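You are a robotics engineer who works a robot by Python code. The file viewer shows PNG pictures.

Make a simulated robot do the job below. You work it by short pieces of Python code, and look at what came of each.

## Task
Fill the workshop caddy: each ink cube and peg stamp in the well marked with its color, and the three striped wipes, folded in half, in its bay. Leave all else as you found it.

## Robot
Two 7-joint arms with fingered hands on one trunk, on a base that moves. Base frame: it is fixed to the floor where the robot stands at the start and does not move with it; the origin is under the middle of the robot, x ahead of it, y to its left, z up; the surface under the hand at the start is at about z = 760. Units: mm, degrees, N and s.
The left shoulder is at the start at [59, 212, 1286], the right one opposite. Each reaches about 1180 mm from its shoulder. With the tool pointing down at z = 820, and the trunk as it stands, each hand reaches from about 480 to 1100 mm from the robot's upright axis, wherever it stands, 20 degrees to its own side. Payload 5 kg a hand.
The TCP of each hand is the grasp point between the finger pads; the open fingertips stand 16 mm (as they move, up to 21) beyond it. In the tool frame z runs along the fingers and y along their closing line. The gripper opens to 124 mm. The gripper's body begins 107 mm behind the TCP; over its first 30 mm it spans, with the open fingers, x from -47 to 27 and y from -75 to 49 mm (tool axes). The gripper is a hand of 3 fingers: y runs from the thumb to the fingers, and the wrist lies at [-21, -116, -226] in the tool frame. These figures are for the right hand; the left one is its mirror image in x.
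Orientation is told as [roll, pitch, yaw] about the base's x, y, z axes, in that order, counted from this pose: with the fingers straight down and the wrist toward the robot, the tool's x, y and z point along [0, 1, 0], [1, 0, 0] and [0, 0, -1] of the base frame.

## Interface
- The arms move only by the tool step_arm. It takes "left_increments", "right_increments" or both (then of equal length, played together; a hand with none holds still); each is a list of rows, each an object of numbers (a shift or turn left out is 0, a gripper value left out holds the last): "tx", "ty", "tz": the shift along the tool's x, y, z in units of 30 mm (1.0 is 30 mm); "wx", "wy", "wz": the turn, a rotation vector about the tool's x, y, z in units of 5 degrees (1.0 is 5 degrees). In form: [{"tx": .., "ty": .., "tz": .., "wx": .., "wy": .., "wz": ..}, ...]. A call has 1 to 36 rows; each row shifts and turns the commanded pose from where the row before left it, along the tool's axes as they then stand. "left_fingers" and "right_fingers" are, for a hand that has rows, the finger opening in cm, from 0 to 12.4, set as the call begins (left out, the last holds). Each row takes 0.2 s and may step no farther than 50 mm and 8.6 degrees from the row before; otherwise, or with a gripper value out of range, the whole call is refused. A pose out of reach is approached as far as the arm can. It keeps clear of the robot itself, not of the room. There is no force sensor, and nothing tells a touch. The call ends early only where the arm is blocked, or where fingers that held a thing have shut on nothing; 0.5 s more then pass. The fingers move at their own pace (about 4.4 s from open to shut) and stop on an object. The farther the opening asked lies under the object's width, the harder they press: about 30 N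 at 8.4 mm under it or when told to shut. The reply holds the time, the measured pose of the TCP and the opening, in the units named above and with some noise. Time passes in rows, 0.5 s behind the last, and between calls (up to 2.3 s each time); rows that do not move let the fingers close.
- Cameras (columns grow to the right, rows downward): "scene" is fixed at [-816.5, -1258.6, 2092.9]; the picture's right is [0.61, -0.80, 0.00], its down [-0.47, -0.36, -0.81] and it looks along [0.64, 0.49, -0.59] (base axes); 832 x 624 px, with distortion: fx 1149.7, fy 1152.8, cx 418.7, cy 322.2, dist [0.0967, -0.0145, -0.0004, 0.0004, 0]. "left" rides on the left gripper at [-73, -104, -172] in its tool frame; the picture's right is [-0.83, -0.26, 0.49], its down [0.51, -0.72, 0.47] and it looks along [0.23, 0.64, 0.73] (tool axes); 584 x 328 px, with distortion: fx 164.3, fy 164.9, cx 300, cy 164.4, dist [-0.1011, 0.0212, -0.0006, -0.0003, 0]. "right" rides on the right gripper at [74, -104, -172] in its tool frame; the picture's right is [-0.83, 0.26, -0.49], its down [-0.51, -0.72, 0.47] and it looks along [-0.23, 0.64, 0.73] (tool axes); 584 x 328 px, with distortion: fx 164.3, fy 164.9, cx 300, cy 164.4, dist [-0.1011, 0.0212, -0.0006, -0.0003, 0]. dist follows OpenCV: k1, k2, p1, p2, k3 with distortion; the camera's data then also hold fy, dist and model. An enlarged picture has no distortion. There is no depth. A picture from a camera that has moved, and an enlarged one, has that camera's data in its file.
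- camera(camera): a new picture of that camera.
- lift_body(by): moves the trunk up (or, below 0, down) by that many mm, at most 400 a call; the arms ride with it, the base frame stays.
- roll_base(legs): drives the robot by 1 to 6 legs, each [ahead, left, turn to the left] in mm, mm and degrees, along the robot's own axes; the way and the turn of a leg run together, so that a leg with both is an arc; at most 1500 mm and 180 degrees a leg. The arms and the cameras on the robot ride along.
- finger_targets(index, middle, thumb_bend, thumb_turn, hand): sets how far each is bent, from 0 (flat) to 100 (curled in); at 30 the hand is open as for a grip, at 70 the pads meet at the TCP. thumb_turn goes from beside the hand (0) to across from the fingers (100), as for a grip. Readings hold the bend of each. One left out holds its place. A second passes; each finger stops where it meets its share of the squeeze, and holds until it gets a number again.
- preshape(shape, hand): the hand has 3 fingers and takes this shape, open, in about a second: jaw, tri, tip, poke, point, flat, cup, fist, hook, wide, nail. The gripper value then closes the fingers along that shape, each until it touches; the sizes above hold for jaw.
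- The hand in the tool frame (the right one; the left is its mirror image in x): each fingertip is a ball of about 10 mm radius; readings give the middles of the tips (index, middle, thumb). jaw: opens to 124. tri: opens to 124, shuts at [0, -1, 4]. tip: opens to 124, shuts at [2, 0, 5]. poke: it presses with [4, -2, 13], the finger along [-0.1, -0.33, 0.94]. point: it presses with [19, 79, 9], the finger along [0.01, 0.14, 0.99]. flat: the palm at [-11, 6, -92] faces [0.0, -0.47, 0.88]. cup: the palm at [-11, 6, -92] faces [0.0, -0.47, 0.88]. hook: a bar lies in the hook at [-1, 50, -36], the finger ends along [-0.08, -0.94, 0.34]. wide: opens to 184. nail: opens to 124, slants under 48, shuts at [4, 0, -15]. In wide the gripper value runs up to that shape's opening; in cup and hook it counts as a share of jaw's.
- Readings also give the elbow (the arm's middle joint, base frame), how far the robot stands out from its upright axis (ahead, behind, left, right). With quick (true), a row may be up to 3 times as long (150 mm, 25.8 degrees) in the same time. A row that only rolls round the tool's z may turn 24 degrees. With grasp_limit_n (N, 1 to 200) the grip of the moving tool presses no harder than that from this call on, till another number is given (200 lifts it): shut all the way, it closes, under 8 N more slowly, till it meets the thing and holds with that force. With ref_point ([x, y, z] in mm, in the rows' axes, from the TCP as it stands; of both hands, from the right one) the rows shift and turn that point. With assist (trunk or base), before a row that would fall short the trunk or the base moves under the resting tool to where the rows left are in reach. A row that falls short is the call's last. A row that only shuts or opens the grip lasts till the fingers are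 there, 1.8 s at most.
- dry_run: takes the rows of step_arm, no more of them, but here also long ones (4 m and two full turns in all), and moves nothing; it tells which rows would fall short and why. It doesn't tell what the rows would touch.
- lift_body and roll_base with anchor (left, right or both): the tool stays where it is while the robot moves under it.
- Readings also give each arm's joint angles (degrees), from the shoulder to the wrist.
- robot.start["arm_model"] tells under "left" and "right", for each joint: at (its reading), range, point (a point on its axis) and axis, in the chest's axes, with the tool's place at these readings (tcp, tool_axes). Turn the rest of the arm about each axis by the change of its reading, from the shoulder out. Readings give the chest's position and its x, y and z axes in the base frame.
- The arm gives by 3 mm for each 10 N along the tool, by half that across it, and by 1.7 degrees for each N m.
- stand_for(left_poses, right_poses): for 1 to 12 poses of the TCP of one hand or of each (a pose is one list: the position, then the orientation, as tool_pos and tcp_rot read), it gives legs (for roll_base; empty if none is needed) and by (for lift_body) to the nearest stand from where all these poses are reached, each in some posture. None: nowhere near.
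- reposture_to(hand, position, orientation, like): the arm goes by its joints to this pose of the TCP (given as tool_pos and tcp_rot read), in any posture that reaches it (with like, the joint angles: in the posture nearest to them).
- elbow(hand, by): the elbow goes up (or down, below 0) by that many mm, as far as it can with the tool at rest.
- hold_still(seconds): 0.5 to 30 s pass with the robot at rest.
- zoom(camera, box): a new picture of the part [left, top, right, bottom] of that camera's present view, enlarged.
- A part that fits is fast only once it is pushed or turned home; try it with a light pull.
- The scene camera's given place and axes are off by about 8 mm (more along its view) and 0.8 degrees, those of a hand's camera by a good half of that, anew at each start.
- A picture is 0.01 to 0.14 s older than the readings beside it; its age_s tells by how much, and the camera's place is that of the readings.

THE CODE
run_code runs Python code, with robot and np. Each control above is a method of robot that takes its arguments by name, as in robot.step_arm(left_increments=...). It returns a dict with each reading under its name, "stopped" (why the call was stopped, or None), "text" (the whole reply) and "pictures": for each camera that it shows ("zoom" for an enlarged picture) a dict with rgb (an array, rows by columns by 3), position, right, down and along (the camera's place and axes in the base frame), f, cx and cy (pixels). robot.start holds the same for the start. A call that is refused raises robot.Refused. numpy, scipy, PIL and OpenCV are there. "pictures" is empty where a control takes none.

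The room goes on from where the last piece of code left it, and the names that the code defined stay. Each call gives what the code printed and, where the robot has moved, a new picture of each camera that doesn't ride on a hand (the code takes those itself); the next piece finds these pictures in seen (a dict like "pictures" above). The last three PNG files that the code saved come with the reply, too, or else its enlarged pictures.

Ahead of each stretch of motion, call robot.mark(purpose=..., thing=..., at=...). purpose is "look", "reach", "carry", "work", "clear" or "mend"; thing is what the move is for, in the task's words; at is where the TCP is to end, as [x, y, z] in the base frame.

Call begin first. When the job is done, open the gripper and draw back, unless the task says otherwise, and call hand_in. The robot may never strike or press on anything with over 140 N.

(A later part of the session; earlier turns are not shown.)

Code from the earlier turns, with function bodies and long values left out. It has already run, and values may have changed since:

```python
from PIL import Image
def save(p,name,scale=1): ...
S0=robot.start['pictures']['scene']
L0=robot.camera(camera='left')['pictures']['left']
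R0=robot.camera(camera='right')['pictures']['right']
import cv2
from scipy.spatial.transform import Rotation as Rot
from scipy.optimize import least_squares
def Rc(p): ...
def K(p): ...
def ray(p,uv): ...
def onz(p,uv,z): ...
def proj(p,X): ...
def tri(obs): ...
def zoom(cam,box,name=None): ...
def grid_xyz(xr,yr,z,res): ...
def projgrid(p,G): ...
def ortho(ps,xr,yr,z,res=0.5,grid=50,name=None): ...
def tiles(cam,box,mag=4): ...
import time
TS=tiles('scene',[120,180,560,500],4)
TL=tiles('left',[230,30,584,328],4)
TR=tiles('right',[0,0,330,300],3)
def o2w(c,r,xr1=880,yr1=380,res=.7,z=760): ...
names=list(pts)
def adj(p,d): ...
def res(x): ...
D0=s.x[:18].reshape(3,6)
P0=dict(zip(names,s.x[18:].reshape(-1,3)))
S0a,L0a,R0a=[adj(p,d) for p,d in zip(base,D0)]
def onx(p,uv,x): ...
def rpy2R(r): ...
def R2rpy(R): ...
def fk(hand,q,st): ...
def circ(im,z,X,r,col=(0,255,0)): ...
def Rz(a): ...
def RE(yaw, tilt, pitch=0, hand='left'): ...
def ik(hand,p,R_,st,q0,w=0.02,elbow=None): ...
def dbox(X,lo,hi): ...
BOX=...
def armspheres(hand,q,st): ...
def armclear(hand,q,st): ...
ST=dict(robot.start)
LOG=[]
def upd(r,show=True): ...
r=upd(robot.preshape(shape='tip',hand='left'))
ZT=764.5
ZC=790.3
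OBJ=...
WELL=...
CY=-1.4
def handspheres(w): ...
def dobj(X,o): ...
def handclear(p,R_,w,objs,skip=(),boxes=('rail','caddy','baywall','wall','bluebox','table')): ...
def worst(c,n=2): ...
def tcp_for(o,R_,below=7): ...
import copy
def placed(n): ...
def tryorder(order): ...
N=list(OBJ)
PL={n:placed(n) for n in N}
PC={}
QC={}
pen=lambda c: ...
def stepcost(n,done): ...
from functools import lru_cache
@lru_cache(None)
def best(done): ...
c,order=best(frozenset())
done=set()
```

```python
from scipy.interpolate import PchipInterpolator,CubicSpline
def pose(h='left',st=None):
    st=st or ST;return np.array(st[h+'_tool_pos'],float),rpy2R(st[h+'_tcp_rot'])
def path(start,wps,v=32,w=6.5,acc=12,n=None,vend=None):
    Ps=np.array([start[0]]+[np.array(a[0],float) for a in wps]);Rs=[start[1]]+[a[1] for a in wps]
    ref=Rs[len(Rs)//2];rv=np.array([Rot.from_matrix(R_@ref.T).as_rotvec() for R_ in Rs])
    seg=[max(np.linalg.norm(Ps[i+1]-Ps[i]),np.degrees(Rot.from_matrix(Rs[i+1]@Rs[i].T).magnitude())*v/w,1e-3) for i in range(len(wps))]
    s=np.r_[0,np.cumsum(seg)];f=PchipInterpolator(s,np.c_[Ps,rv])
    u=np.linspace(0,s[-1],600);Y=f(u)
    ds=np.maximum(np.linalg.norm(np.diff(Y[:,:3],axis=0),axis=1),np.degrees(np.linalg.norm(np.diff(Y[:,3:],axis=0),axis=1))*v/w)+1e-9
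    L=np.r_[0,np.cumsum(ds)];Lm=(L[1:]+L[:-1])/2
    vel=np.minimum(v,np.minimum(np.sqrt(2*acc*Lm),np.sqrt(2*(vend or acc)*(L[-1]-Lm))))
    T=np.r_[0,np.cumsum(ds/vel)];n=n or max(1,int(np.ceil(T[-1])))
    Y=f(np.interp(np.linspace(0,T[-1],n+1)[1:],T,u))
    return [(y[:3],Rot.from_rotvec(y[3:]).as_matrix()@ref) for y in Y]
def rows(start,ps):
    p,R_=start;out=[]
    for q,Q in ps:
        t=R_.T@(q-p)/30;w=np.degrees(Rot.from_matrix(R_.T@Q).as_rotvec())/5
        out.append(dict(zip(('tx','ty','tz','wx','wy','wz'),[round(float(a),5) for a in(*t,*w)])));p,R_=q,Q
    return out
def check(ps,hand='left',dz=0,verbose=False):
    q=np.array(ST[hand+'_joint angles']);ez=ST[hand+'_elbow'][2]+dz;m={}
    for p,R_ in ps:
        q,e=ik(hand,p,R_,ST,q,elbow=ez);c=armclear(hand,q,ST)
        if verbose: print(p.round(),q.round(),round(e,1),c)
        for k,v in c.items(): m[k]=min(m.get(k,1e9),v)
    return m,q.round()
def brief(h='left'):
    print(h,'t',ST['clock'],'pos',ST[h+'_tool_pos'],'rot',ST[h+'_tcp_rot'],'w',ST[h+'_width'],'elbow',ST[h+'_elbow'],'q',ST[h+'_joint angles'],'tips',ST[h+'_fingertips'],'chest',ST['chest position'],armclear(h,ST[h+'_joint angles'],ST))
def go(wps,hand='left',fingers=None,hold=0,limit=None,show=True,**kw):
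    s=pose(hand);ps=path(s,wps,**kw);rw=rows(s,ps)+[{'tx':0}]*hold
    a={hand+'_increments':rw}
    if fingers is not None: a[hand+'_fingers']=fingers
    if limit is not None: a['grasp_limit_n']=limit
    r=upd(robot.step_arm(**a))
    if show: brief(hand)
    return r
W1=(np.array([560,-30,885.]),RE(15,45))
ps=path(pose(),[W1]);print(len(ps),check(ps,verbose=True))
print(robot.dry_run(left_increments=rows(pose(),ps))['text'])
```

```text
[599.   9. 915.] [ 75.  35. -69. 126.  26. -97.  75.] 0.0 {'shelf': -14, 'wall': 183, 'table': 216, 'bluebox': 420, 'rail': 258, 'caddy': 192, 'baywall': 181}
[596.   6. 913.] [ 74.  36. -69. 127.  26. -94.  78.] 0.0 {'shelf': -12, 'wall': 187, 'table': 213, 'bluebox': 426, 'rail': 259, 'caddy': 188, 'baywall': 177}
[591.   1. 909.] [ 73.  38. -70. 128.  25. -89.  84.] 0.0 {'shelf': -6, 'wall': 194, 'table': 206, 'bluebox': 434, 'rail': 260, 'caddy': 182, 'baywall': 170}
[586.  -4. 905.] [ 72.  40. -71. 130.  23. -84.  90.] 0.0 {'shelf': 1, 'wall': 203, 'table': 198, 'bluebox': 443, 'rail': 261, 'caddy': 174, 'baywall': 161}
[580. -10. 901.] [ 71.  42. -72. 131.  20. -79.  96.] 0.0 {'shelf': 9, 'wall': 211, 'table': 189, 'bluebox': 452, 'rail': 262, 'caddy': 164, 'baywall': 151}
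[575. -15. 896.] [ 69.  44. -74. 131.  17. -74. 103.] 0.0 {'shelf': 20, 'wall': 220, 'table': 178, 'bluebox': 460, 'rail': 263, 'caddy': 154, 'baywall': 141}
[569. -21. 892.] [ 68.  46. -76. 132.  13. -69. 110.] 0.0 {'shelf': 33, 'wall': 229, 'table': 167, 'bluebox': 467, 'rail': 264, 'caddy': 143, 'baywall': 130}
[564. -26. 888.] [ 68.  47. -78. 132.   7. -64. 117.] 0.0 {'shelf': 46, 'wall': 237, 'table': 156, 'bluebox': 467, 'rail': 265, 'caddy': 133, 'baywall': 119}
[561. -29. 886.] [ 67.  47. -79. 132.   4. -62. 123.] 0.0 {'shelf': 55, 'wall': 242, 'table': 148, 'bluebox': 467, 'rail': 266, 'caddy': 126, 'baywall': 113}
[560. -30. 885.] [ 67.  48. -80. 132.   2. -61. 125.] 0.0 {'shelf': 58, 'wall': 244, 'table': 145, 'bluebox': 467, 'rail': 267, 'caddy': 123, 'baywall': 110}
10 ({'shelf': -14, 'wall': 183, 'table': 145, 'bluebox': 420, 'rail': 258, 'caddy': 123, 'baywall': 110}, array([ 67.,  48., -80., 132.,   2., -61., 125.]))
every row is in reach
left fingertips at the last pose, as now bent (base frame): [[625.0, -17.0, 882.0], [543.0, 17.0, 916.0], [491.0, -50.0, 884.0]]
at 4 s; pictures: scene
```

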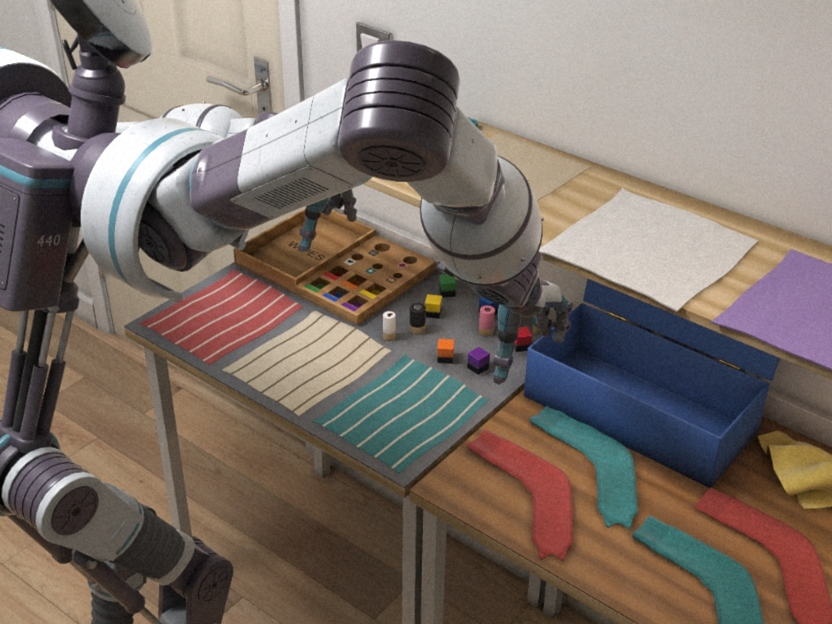

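```python
robot.mark(purpose='reach',thing='orange ink cube',at=[573,-290,797])
go([W1],fingers=4.8)
SHOTS=[]
def shot(cam='left',box=None,mag=4,tag=''):
    full=robot.camera(camera=cam)['pictures'][cam]
    T=tiles(cam,box,mag) if box else []
    s=dict(cam=cam,full=full,tiles=T,st=dict(ST),tag=tag);SHOTS.append(s);return s
s1=shot('left',[180,20,584,328],4,'W1');save(s1['full'],'a.png',2)
print({k:v for k,v in s1['full'].items() if k!='rgb'},pose()[0]+pose()[1]@[-73,-104,-172])
```

```text
left t 6.1 pos [560.0, -30.2, 885.1] rot [-45.1, -0.1, 15.1] w 47.8 elbow [231.9, 510.1, 951.0] q [47.2, 42.1, -57.8, 132.1, 5.2, -62.3, 106.4] tips [[-0.7, 33.8, 4.8], [13.1, -4.2, -57.0], [-0.1, -35.0, 4.0]] chest [41.3, -0.0, 1293.4] {'shelf': 58, 'wall': 245, 'table': 144, 'bluebox': 467, 'rail': 267, 'caddy': 124, 'baywall': 111}
{'position': array([ 441.1,   10. , 1058.2]), 'right': array([-0.01, -0.97,  0.24]), 'down': array([-0.7 , -0.16, -0.69]), 'along': array([ 0.71, -0.18, -0.68]), 'f': 164.3, 'cx': 300.0, 'cy': 164.4, 'fy': 164.9, 'dist': array([-0.1 ,  0.02, -0.  , -0.  ,  0.  ]), 'model': 'radial', 'age_s': 0.028} [ 440.98   10.51 1058.04]
at 6 s; pictures: scene, a.png
```

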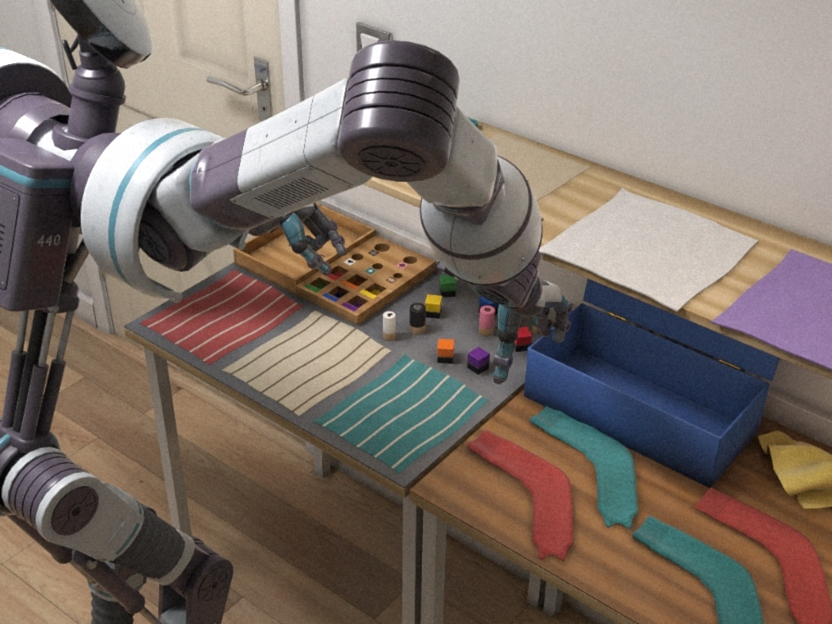

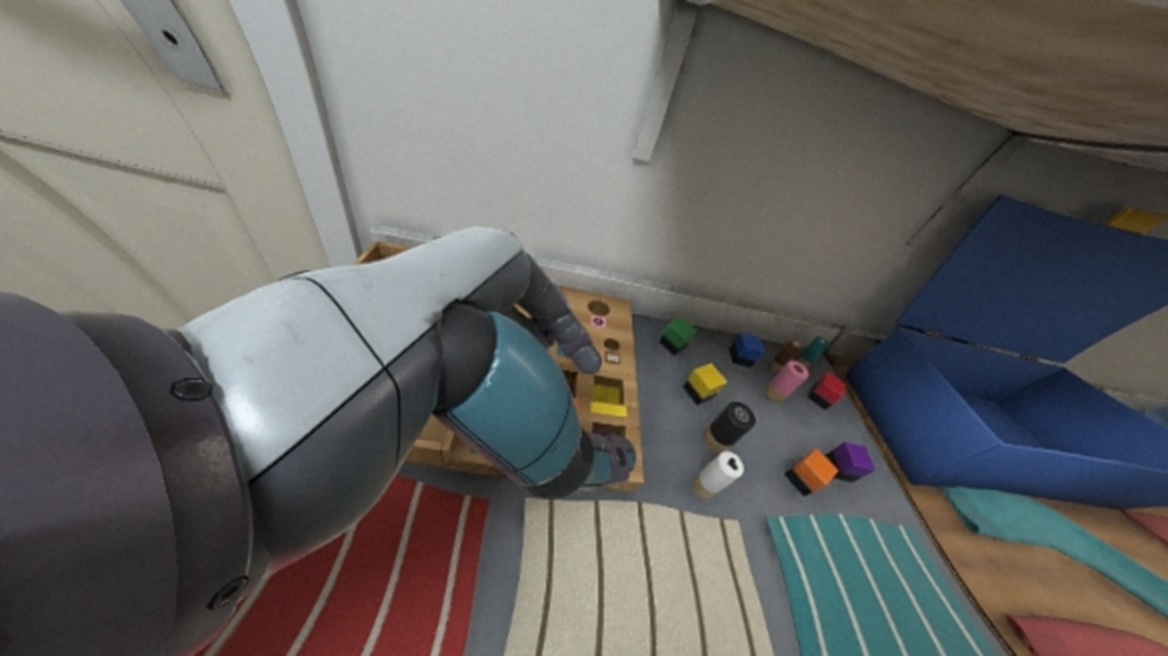

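```python
def tips(h='left',st=None):
    st=st or ST;p,R_=pose(h,st);return p+np.array(st[h+'_fingertips'])@R_.T
def sphere_outline(z,X,r):
    v=X-z['position'];d=np.linalg.norm(v);v=v/d;a=np.cross(v,[0,0,1.]);a/=np.linalg.norm(a);b=np.cross(v,a);t=np.linspace(0,2*np.pi,60)[:,None]
    return proj(z,X+r*(a*np.cos(t)+b*np.sin(t)))
def poly(im,U,col=(0,255,0),sc=1,closed=True): cv2.polylines(im,[np.round(((np.array(U)+.5)*sc-.5)*16).astype(np.int32)],closed,col,1,cv2.LINE_AA,4)
def look(cam,X,half,corr=None):
    # enlarged picture around base point X, half = half width in px of the plain picture
    full=robot.camera(camera=cam)['pictures'][cam];f=corr(full) if corr else full
    u=proj(f,X);W,H=(832,624) if cam=='scene' else (584,328);hh=half*H/W
    x0=min(max(u[0]-half,0),W-2*half);y0=min(max(u[1]-hh,0),H-2*hh)
    z=zoom(cam,[x0,y0,x0+2*half,y0+2*hh]);return z
cS=lambda p: adj(p,D0[0]);cR=lambda p: adj(p,D0[2])
def up(z,sc): return np.array(Image.fromarray(z['rgb']).resize((int(z['rgb'].shape[1]*sc),int(z['rgb'].shape[0]*sc)),Image.BICUBIC))
zs=look('scene',pose()[0],60,cS);zr=look('right',pose()[0],48,cR);zl=look('left',pose()[0],60)
for z,c,nm,sc in((zs,cS,'a.png',1.5),(zr,cR,'b.png',2),(zl,lambda p:p,'c.png',2)):
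    im=up(z,sc)
    for X in tips(): poly(im,sphere_outline(c(z),X,10),sc=sc)
    Image.fromarray(im).save(nm)
s1['zs']=zs;s1['zr']=zr;s1['zl']=zl
```

```text
at 6 s; pictures: a.png, b.png, c.png
```

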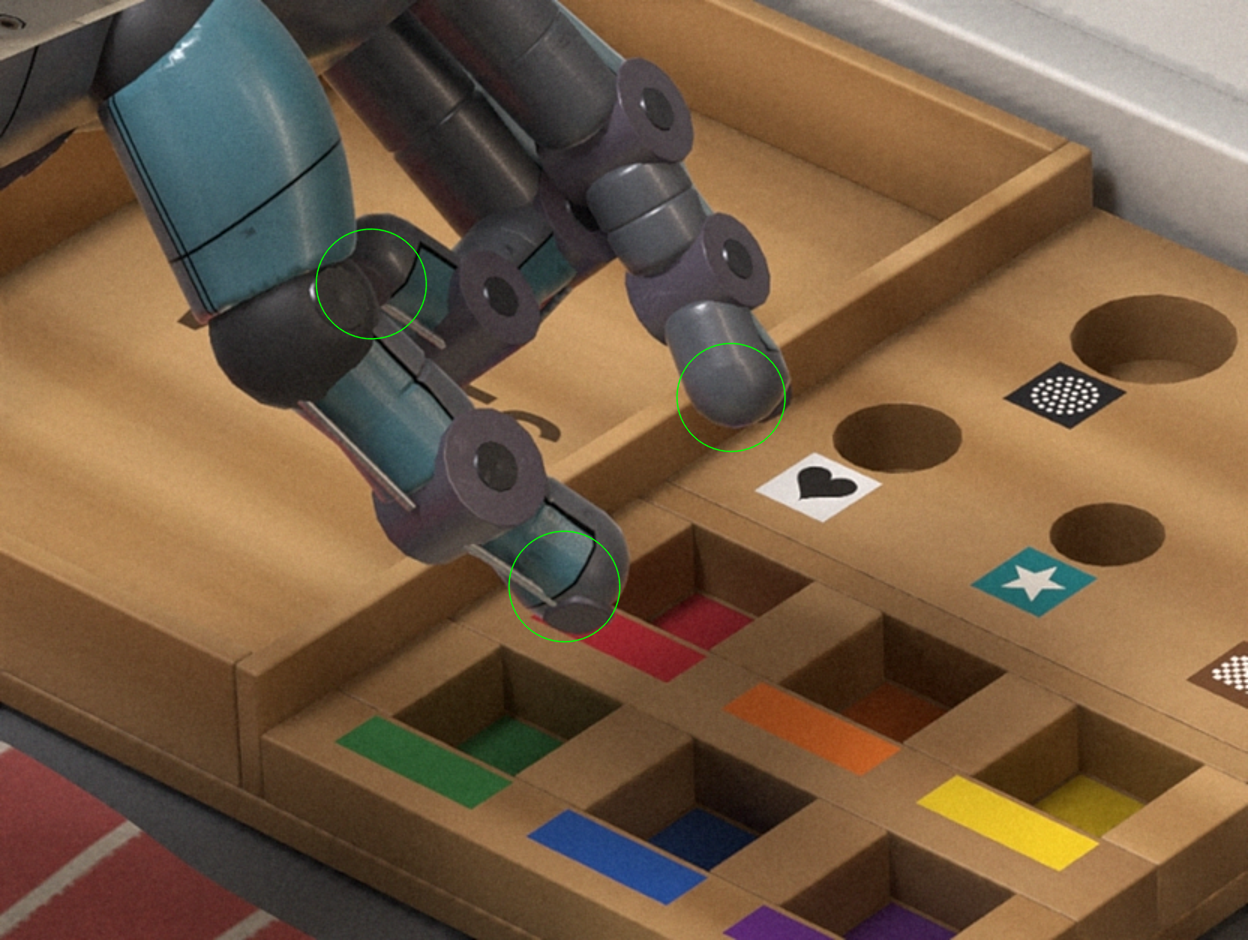

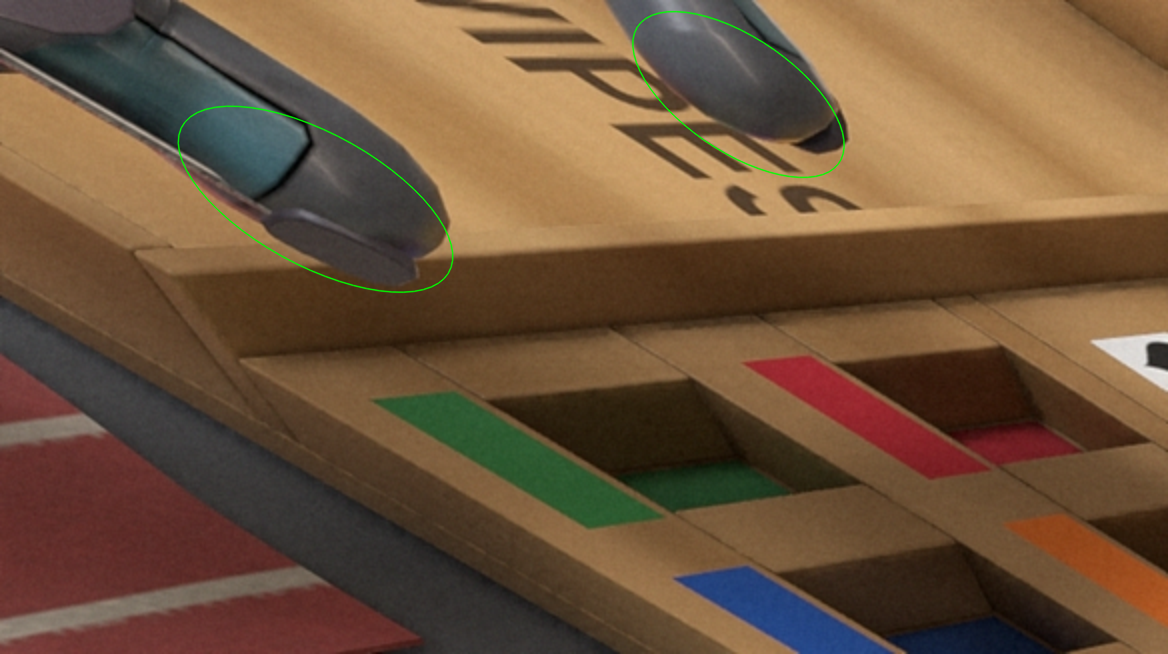

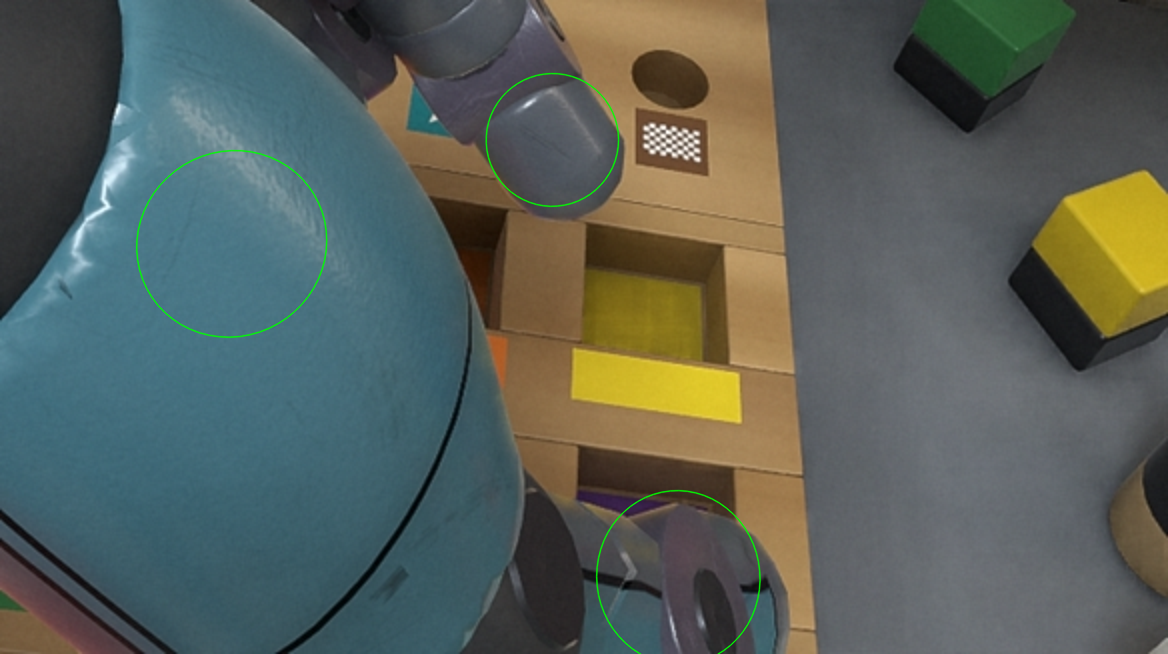

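```python
def patch(ps,X,half,res=.25):
    n=int(round(half/res));a=np.arange(n,-n-1,-1)*res
    Y,Xx=np.meshgrid(X[1]+a,X[0]+a);G=np.stack([Xx,Y,np.full_like(Y,X[2])],-1)
    bestp=None
    for p in ps:
        u,v=projgrid(p,G[::len(a)-1,::len(a)-1]);h,w=p['rgb'].shape[:2]
        m=min(u.min(),v.min(),w-1-u.max(),h-1-v.max())
        sc=(m>0)*p['f']+m*1e-3
        if m>0 and (bestp is None or sc>bestp[0]): bestp=(sc,p)
    if bestp is None: return None,0
    p=bestp[1]
    if 'dist' in p and len(ps)>1:
        im=ortho(ps,(X[0]-n*res-res/2,X[0]+n*res),(X[1]-n*res-res/2,X[1]+n*res),X[2],res,0)
        ok=sum(1 for t in ps if 'dist' not in t and (lambda u:0<u[0]<t['rgb'].shape[1] and 0<u[1]<t['rgb'].shape[0])(proj(t,X)))
        return im,(ps[0]['f'] if ok else p['f'])
    u,v=projgrid(p,G);return cv2.remap(p['rgb'],u,v,cv2.INTER_CUBIC),p['f']
def prep(im,s=2):
    a=cv2.GaussianBlur(np.log(im.astype(np.float32)+12),(0,0),s);return a
def match(ref,ps,X,search=8,res=.25):
    half=(ref.shape[0]-1)/2*res
    im,f=patch(ps,X,half+search,res)
    if im is None or im.shape[0]<=ref.shape[0]: return None
    c=cv2.matchTemplate(prep(im),prep(ref),cv2.TM_CCOEFF_NORMED);_,mx,_,(i,j)=cv2.minMaxLoc(c)
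    if not(0<i<c.shape[1]-1 and 0<j<c.shape[0]-1): return None
    di=(c[j,i-1]-c[j,i+1])/(2*(c[j,i-1]-2*mx+c[j,i+1]));dj=(c[j-1,i]-c[j+1,i])/(2*(c[j-1,i]-2*mx+c[j+1,i]))
    n=int(round((half+search)/res))-(ref.shape[0]-1)//2
    return np.array([X[0]-(j+dj-n)*res,X[1]-(i+di-n)*res,X[2]]),mx,f
# views: dict(kind, pics(raw), st)
VIEWS=[dict(kind='scene',pics=TS+[S0],st=robot.start),dict(kind='left',pics=TL+[L0],st=robot.start),dict(kind='right',pics=TR+[R0],st=robot.start),dict(kind='left',pics=s1['tiles']+[s1['full']],st=s1['st'])]
CAL=dict(scene=D0[0].copy(),left=np.zeros(6),right=np.zeros(6))
for v in VIEWS: v['d']=np.zeros(6)
def corrd(kind,pic,st,cal,d):
    # total correction (shift, base rotvec) of a picture
    if kind=='scene': return cal
    p,R_=pose(kind,st)
    dr=R_@cal[3:]+d[3:];dp=R_@cal[:3]+d[:3]+np.cross(np.radians(d[3:]),pic['position']-p)
    return np.r_[dp,dr]
def vpics(v): 
    c=corrd(v['kind'],v['pics'][-1],v['st'],CAL[v['kind']],v['d']);return [adj(p,c) for p in v['pics']]
for i,h in((1,'left'),(2,'right')):
    R_=pose(h,robot.start)[1];CAL[h]=np.r_[R_.T@D0[i,:3],R_.T@D0[i,3:]]
LM={};OBS=[]
def addobs(n,vi,X,sig):
    v=VIEWS[vi];raw=v['pics'][-1];a=adj(raw,corrd(v['kind'],raw,v['st'],CAL[v['kind']],v['d']));c=Rc(a)@(X-a['position']);OBS.append((n,vi,c/np.linalg.norm(c),sig))
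def addlm(n,X,half,vi,grp=None):
    X=np.array(X,float);ref,f=patch(vpics(VIEWS[vi]),X,half)
    LM[n]=dict(X=X,ref=ref,grp=grp,vi=vi,live=True);addobs(n,vi,X,.3)
for n in names[:5]: addlm(n,[*P0[n][:2],ZC],11,1,'cad')
for n in('red','orange','yellow','blue','purple'):
    addlm(n+'Ll',[WELL[n][0]-25,WELL[n][1]+16,ZC],7,1,'cad');addlm(n+'Lr',[WELL[n][0]-26,WELL[n][1]-17,ZC],7,1,'cad')
for n in('white','black','pink','teal','brown'): addlm(n+'T',P0[n+'T'],{'white':8,'black':10,'pink':8,'teal':6,'brown':5.5}[n],1,'peg')
for n in('cw_fl','cw_fr','rw_fr','rw_fl','tw_fl','tw_fr','tw_nl','tw_nr'): addlm(n,[*P0[n][:2],766.4],9,0,'wipe')
for k,(c,r) in enumerate([(188,465),(246,462),(304,461),(362,469),(420,478),(520,476),(578,473),(635,471),(693,479),(751,490),(850,486),(908,484),(966,483),(1022,490),(1080,500),(138,818),(428,833),(471,828),(759,845),(229,819),(346,825),(561,831),(677,837),(891,840),(1007,847)]):
    v=ray(S0,proj(S0,o2w(c,r)));v=Rot.from_rotvec(np.radians(D0[0,3:])).apply(v);o=S0a['position'];addlm('w%d'%k,o+v*(766.4-o[2])/v[2],8,0,'wipe')
def matchview(vi,thr=.9,search=8,verbose=False):
    ps=vpics(VIEWS[vi]);got=[]
    for n,l in LM.items():
        if l['vi']==vi or not l['live'] or l['ref'] is None: continue
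        m=match(l['ref'],ps,l['X'],search)
        if m and m[1]>thr and m[2]>200:
            addobs(n,vi,m[0],.4 if l['grp']!='wipe' else .6);got.append((n,(m[0]-l['X'])[:2].round(1).tolist(),round(m[1],2)))
    if verbose: print(vi,got)
    return len(got)
for vi in range(4): matchview(vi,verbose=True)
```

```text
0 [('heart', [0.1, 0.1], 0.99), ('star', [0.2, -0.1], 0.99), ('brownL', [0.3, -0.2], 0.98), ('blackL', [0.2, -0.1], 0.97), ('pinkL', [0.4, -0.3], 0.98), ('redLl', [0.2, -0.0], 0.99), ('redLr', [0.3, 0.2], 0.99), ('orangeLl', [0.1, 0.1], 0.99), ('orangeLr', [0.2, 0.1], 0.99), ('yellowLl', [0.1, -0.1], 0.98), ('yellowLr', [0.2, -0.1], 0.99), ('blueLl', [0.4, -0.0], 0.99), ('blueLr', [0.3, -0.0], 1.0), ('purpleLl', [0.2, -0.1], 0.99), ('purpleLr', [0.2, -0.1], 1.0), ('whiteT', [0.9, 0.8], 0.99), ('blackT', [0.9, 0.5], 0.95), ('pinkT', [1.4, 0.7], 0.98)]
1 [('cw_fl', [0.2, -0.8], 0.98), ('cw_fr', [0.0, 0.6], 0.93), ('w0', [0.2, 0.6], 0.94), ('w1', [-0.0, 0.4], 0.94), ('w2', [0.2, 0.5], 0.91), ('w5', [0.2, 0.2], 0.97), ('w6', [0.1, 0.6], 0.97), ('w7', [-0.6, 0.3], 0.92), ('w8', [-0.4, 0.5], 0.97), ('w9', [-0.1, 0.6], 0.97), ('w10', [-0.2, 1.1], 0.94), ('w11', [0.1, 1.7], 0.96)]
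2 [('heart', [0.0, 0.2], 0.97), ('star', [-0.0, -0.2], 0.96), ('brownL', [0.0, -0.4], 0.95), ('blackL', [-0.1, -0.2], 0.93), ('pinkL', [-0.2, -0.7], 0.94), ('redLl', [0.3, 0.3], 0.98), ('redLr', [0.3, 0.5], 0.99), ('orangeLl', [0.1, 0.0], 0.98), ('orangeLr', [0.0, 0.1], 0.98), ('yellowLl', [-0.1, -0.1], 0.95), ('yellowLr', [-0.4, -0.6], 0.97), ('blueLl', [0.4, 0.3], 0.99), ('blueLr', [0.4, 0.3], 0.99), ('purpleLl', [0.2, -0.2], 0.99), ('purpleLr', [0.1, -0.2], 0.99), ('whiteT', [0.4, 0.3], 0.98), ('pinkT', [0.1, -0.2], 0.95), ('tealT', [0.0, 1.0], 0.93), ('brownT', [-0.1, -0.3], 0.96), ('cw_fl', [0.3, 0.8], 1.0), ('cw_fr', [0.1, -0.2], 0.99), ('rw_fr', [0.4, 0.6], 0.98), ('tw_fl', [-1.3, -0.9], 0.98), ('w4', [0.1, 0.8], 1.0), ('w5', [0.2, 0.2], 1.0), ('w6', [0.1, 0.0], 0.99), ('w7', [-0.2, -0.0], 0.98), ('w8', [-0.1, -0.1], 0.99), ('w9', [-0.0, -0.2], 0.99), ('w10', [-0.2, -0.1], 0.96), ('w11', [-0.2, -0.2], 0.96), ('w12', [-0.2, -0.1], 0.96), ('w13', [-0.7, -0.2], 0.98), ('w14', [-0.4, 0.2], 0.97), ('w24', [0.2, -0.1], 0.91)]
3 [('brownL', [-1.7, 3.5], 0.99), ('pinkL', [-2.1, 3.6], 0.98), ('yellowLl', [-1.5, 3.4], 0.99), ('yellowLr', [-1.5, 3.4], 0.99), ('whiteT', [-1.1, 3.1], 1.0), ('blackT', [-1.1, 3.1], 0.97), ('pinkT', [-1.1, 2.9], 0.98), ('tealT', [-1.0, 2.6], 0.97), ('brownT', [-1.4, 3.1], 0.99), ('cw_fl', [-1.2, 2.3], 0.93), ('cw_fr', [-1.4, 3.7], 0.93), ('w4', [-1.5, 3.6], 0.91), ('w5', [-0.9, 3.6], 0.97), ('w6', [-1.3, 4.1], 0.98), ('w7', [-1.8, 3.6], 0.94), ('w8', [-1.6, 3.8], 0.98), ('w9', [-1.5, 3.7], 0.98), ('w10', [-1.6, 4.2], 0.95), ('w11', [-1.4, 4.8], 0.99), ('w12', [-1.4, 4.8], 0.99), ('w13', [-2.1, 3.5], 0.98), ('w14', [-1.7, 4.9], 0.97)]
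at 6 s; pictures: none, as the robot has not moved
```

```python
TIPOBS=[] # (camera view index, hand-state view index, tool point, cam ray, sigma)
def addtip(z,uv,sc,camvi,stvi,tp,sig=1.5):
    u=(np.array(uv)+.5)/sc-.5;c=Rc(z)@ray(z,u);TIPOBS.append((camvi,stvi,np.array(tp,float),c,sig))
ft=s1['st']['left_fingertips']
addtip(zs,(732,376),1.5,0,3,ft[0]);addtip(zs,(573,573),1.5,0,3,ft[2],2);addtip(zl,(558,151),2,3,3,ft[0],1);addtip(zr,(735,72),2,2,3,ft[0],2.5)
from scipy.sparse import lil_matrix
def BA(verbose=True):
    ln=[n for n in LM];hv=[i for i,v in enumerate(VIEWS) if v['kind']!='scene'];li={n:i for i,n in enumerate(ln)}
    x0=np.r_[CAL['scene'],CAL['left'],CAL['right'],np.concatenate([VIEWS[i]['d'] for i in hv]),np.concatenate([LM[n]['X'] for n in ln])];o=18+6*len(hv)
    oi=np.array([li[a[0]] for a in OBS]);ov=np.array([a[1] for a in OBS]);oc=np.array([a[2] for a in OBS]);os_=np.array([a[3] for a in OBS])
    G={g:[li[n] for n in ln if LM[n]['grp']==g] for g in('cad','peg','wipe')}
    PS=[pose(v['kind'],v['st']) if v['kind']!='scene' else None for v in VIEWS]
    def f(x):
        cal=dict(scene=x[:6],left=x[6:12],right=x[12:18]);d={i:x[18+6*k:24+6*k] for k,i in enumerate(hv)};P=x[o:].reshape(-1,3)
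        Cp=[];CR=[]
        for i,v in enumerate(VIEWS):
            raw=v['pics'][-1]
            if v['kind']=='scene': c=cal['scene']
            else:
                p,R_=PS[i];cc=cal[v['kind']];c=np.r_[R_@cc[:3]+d[i][:3]+np.cross(np.radians(d[i][3:]),raw['position']-p),R_@cc[3:]+d[i][3:]]
            Cp.append(raw['position']+c[:3]);CR.append(Rc(raw)@cv2.Rodrigues(np.radians(c[3:]))[0].T)
        Cp=np.array(Cp);CR=np.array(CR);vv=np.einsum('ni,nij->nj',oc,CR[ov])
        e=np.cross(P[oi]-Cp[ov],vv)/os_[:,None];nn=np.linalg.norm(e,axis=1,keepdims=True);e=e/np.sqrt(np.sqrt(1+nn**2/4))
        r=[e.ravel(),cal['scene']/([6]*3+[.5]*3),cal['left']/([3]*3+[.3]*3),cal['right']/([3]*3+[.3]*3)]
        r+=[d[i]/([1.5]*3+[.2]*3) for i in hv]
        r+=[(P[G[g],2]-P[G[g],2].mean())/s_ for g,s_ in(('cad',.15),('peg',.3),('wipe',.7))]
        for cv_,sv,tp,c,sg in TIPOBS:
            p,R_=PS[sv];a=R_@tp;X=p+a+d[sv][:3]+np.cross(np.radians(d[sv][3:]),a);r.append(np.cross(X-Cp[cv_],c@CR[cv_])/sg)
        return np.concatenate(r)
    s=least_squares(f,x0,x_scale='jac',max_nfev=15);x=s.x
    CAL.update(scene=x[:6].copy(),left=x[6:12].copy(),right=x[12:18].copy())
    for k,i in enumerate(hv): VIEWS[i]['d']=x[18+6*k:24+6*k].copy()
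    for n in ln: LM[n]['X']=x[o:].reshape(-1,3)[li[n]].copy()
    if verbose:
        print('cost',round(s.cost,1),len(OBS),CAL)
        for i in hv: print(i,VIEWS[i]['kind'],VIEWS[i]['d'])
        print({g:round(np.mean([LM[ln[i]]['X'][2] for i in G[g]]),2) for g in G},'heart',LM['heart']['X'],'pinkL',LM['pinkL']['X'],'tip res',s.fun[-3*len(TIPOBS):].reshape(-1,3).round(1).tolist())
t=time.time();BA();print(time.time()-t)
o=OBJ['orange'];Rg=RE(32,45);pg=tcp_for(o,Rg);print(pg)
H1=(pg+[-8,12,45],Rg)
ps=path(pose(),[((560,-170,872),RE(24,45)),H1]);print(len(ps),check(ps),[worst(handclear(p,R_,48,OBJ),1) for p,R_ in ps])
```

```text
cost 12.5 140 {'scene': array([ 0.53, -4.38, -2.32, -0.68, -0.17, -0.12]), 'left': array([ 1.23,  3.87,  3.  , -0.3 , -0.12,  0.01]), 'right': array([ 1.92, -5.4 ,  1.04,  0.04, -0.09, -0.03])}
1 left [ 0.51  0.2   0.23 -0.07  0.    0.05]
2 right [-1.35  0.48 -0.27 -0.07 -0.06  0.03]
3 left [ 0.81 -0.4   0.18  0.04 -0.12  0.06]
{'cad': np.float64(786.21), 'peg': np.float64(814.86), 'wipe': np.float64(762.2)} heart [686.61  34.85 786.21] pinkL [743.15 -58.05 786.18] tip res [[0.5, -0.1, 0.5], [-0.4, 0.3, -0.1], [-0.3, -0.6, -0.1], [0.0, 0.1, 0.3]]
0.7618613243103027
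[ 570.85 -286.2   796.33]
11 ({'shelf': 50, 'wall': 245, 'table': 97, 'bluebox': 207, 'rail': 267, 'caddy': 110, 'baywall': 111}, array([ 68.,   9., -89., 110.,  -9., -91., 140.])) [[('caddy', 82)], [('caddy', 82)], [('caddy', 80)], [('white', 62)], [('white', 49)], [('white', 46)], [('black', 36)], [('black', 29)], [('black', 33)], [('orange', 34)], [('orange', 33)]]
at 6 s; pictures: none, as the robot has not moved
```

```python
def remap(X,z):
    u=proj(L0a,X);return onz(vpics(VIEWS[1])[-1],u,z)
ZT=760.5;ZC=786.2;ZW=768.5
for n,o in OBJ.items():
    if o['k']=='peg': o['p']=LM[n+'T']['X'][:2].copy();o['h']=54.3
    else: o['p']=remap([*o['p'],801],797)[:2];o['h']=36.5
    o['z0']=ZT
for n in WELL: WELL[n]=remap([*WELL[n],790.3],ZC)[:2]
print({n:o['p'].round(1).tolist() for n,o in OBJ.items()});print({n:o.round(1).tolist() for n,o in WELL.items()})
BOX.update({'table':([262,-1400,700],[800,255,762]),'rail':([804,-2000,740],[900,2000,812]),'caddy':([551,-100,760],[802,63,ZC]),'baywall':([554,57,760],[803,69,800]),'shelf':([512,-1500,1091],[830,-34,1122])})
def placed(n):
    o=copy.deepcopy(OBJ[n]);o['p']=np.array(WELL[n]);o['z0']=ZW;o['yaw']=CY;return o
o=OBJ['orange'];Rg=RE(32,45);pg=tcp_for(o,Rg);print(pg)
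go([((560,-170,868),RE(24,45)),(pg+[-5,8,35],Rg)])
def newview(cam='left',box=(230,60,584,328),mag=4,ba=True,**kw):
    s=shot(cam,box,mag);VIEWS.append(dict(kind=cam,pics=s['tiles']+[s['full']],st=s['st'],d=np.zeros(6)));vi=len(VIEWS)-1
    n=matchview(vi,**kw);print('view',vi,'matches',n)
    if ba: BA(False);print('d',VIEWS[vi]['d'],'cal',CAL[cam])
    return vi
vi=newview(verbose=True)
def true_pose(vi,h='left'):
    v=VIEWS[vi];p,R_=pose(h,v['st']);return p+v['d'][:3],Rot.from_rotvec(np.radians(v['d'][3:])).as_matrix()@R_
def cube_edges(o):
    c=np.array([[-1,-1],[1,-1],[1,1],[-1,1]])*14.;c=c@Rz(o['yaw'])[:2,:2].T+o['p']
    return np.c_[c,np.full(4,o['z0']+o['h'])],np.c_[c,np.full(4,o['z0'])]
def ring(c,r,z,n=48):
    t=np.linspace(0,2*np.pi,n,endpoint=False);return np.c_[c[0]+r*np.cos(t),c[1]+r*np.sin(t),np.full(n,z)]
def drawobj(im,z,o,sc,col=(0,255,0)):
    if o['k']=='cube': L=cube_edges(o)
    else: L=[ring(o['p'],o['d']/2,o['z0']+o['h']),ring(o['p'],o['d']/2,o['z0'])]
    for l in L: poly(im,proj(z,l),col,sc)
def cfun(cam,vi=None):
    if cam=='scene': return lambda p: adj(p,CAL['scene'])
    d=VIEWS[vi]['d'] if vi is not None else (VIEWS[2]['d'] if cam=='right' else DL)
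    return lambda p: adj(p,corrd(cam,p,ST,CAL[cam],d))
DL=np.zeros(6)
def show(X,objs=(),vi=None,cams=('scene','left','right'),extra=None,half=dict(scene=55,left=55,right=45),tp=True):
    out={}
    for cam,nm in zip(cams,('a.png','b.png','c.png')):
        c=cfun(cam,vi if cam=='left' else None);z=c(look(cam,X,half[cam],c));sc=1.25 if cam=='scene' else 2;im=up(z,sc);out[cam]=z
        for o in objs: drawobj(im,z,o,sc)
        if tp:
            for T in tips()[[0,2]]+(VIEWS[vi]['d'][:3] if vi is not None else DL[:3]): poly(im,sphere_outline(z,T,10),(255,255,0),sc)
        for l in (extra or []): poly(im,proj(z,l),(255,0,255),sc)
        Image.fromarray(im).save(nm)
    return out
Z=show(pg+[0,0,10],[OBJ['orange'],OBJ['purple']],vi)
```

```text
{'white': [560.4, -167.9], 'black': [613.3, -195.9], 'pink': [689.2, -305.0], 'brown': [736.7, -325.3], 'teal': [753.7, -381.2], 'green': [748.3, -167.2], 'yellow': [674.0, -187.3], 'blue': [745.3, -270.5], 'red': [691.7, -381.4], 'orange': [573.7, -290.6], 'purple': [588.2, -354.3]}
{'black': [770.5, 17.3], 'pink': [768.6, -58.0], 'white': [710.5, 34.6], 'teal': [709.4, -19.9], 'brown': [708.0, -73.4], 'red': [645.7, 31.0], 'orange': [644.6, -18.6], 'yellow': [643.5, -68.3], 'green': [590.2, 32.3], 'blue': [588.9, -17.3], 'purple': [587.7, -66.9]}
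[ 571.49 -287.01  792.83]
left t 8.6 pos [565.7, -279.0, 827.4] rot [-44.8, 0.0, 31.7] w 48.4 elbow [256.9, 217.0, 848.9] q [45.5, 4.6, -68.6, 107.8, -24.2, -82.2, 117.2] tips [[-0.7, 33.8, 4.8], [13.1, -4.2, -57.0], [-0.1, -35.0, 4.0]] chest [41.2, 0.1, 1293.4] {'shelf': 83, 'wall': 261, 'table': -2, 'bluebox': 200, 'rail': 263, 'caddy': 119, 'baywall': 183}
4 [('pinkT', [-0.1, -2.9], 0.99), ('tealT', [0.2, -3.8], 0.99), ('brownT', [0.1, -3.2], 0.99), ('w12', [-1.5, -2.3], 0.93), ('w13', [-1.8, -2.5], 0.96), ('w14', [-1.9, -2.6], 0.96)]
view 4 matches 6
d [ 1.05  1.34 -0.72  0.01  0.05  0.13] cal [ 1.26  4.15  3.05 -0.31 -0.12 -0.  ]
at 9 s; pictures: scene, a.png, b.png, c.png
```

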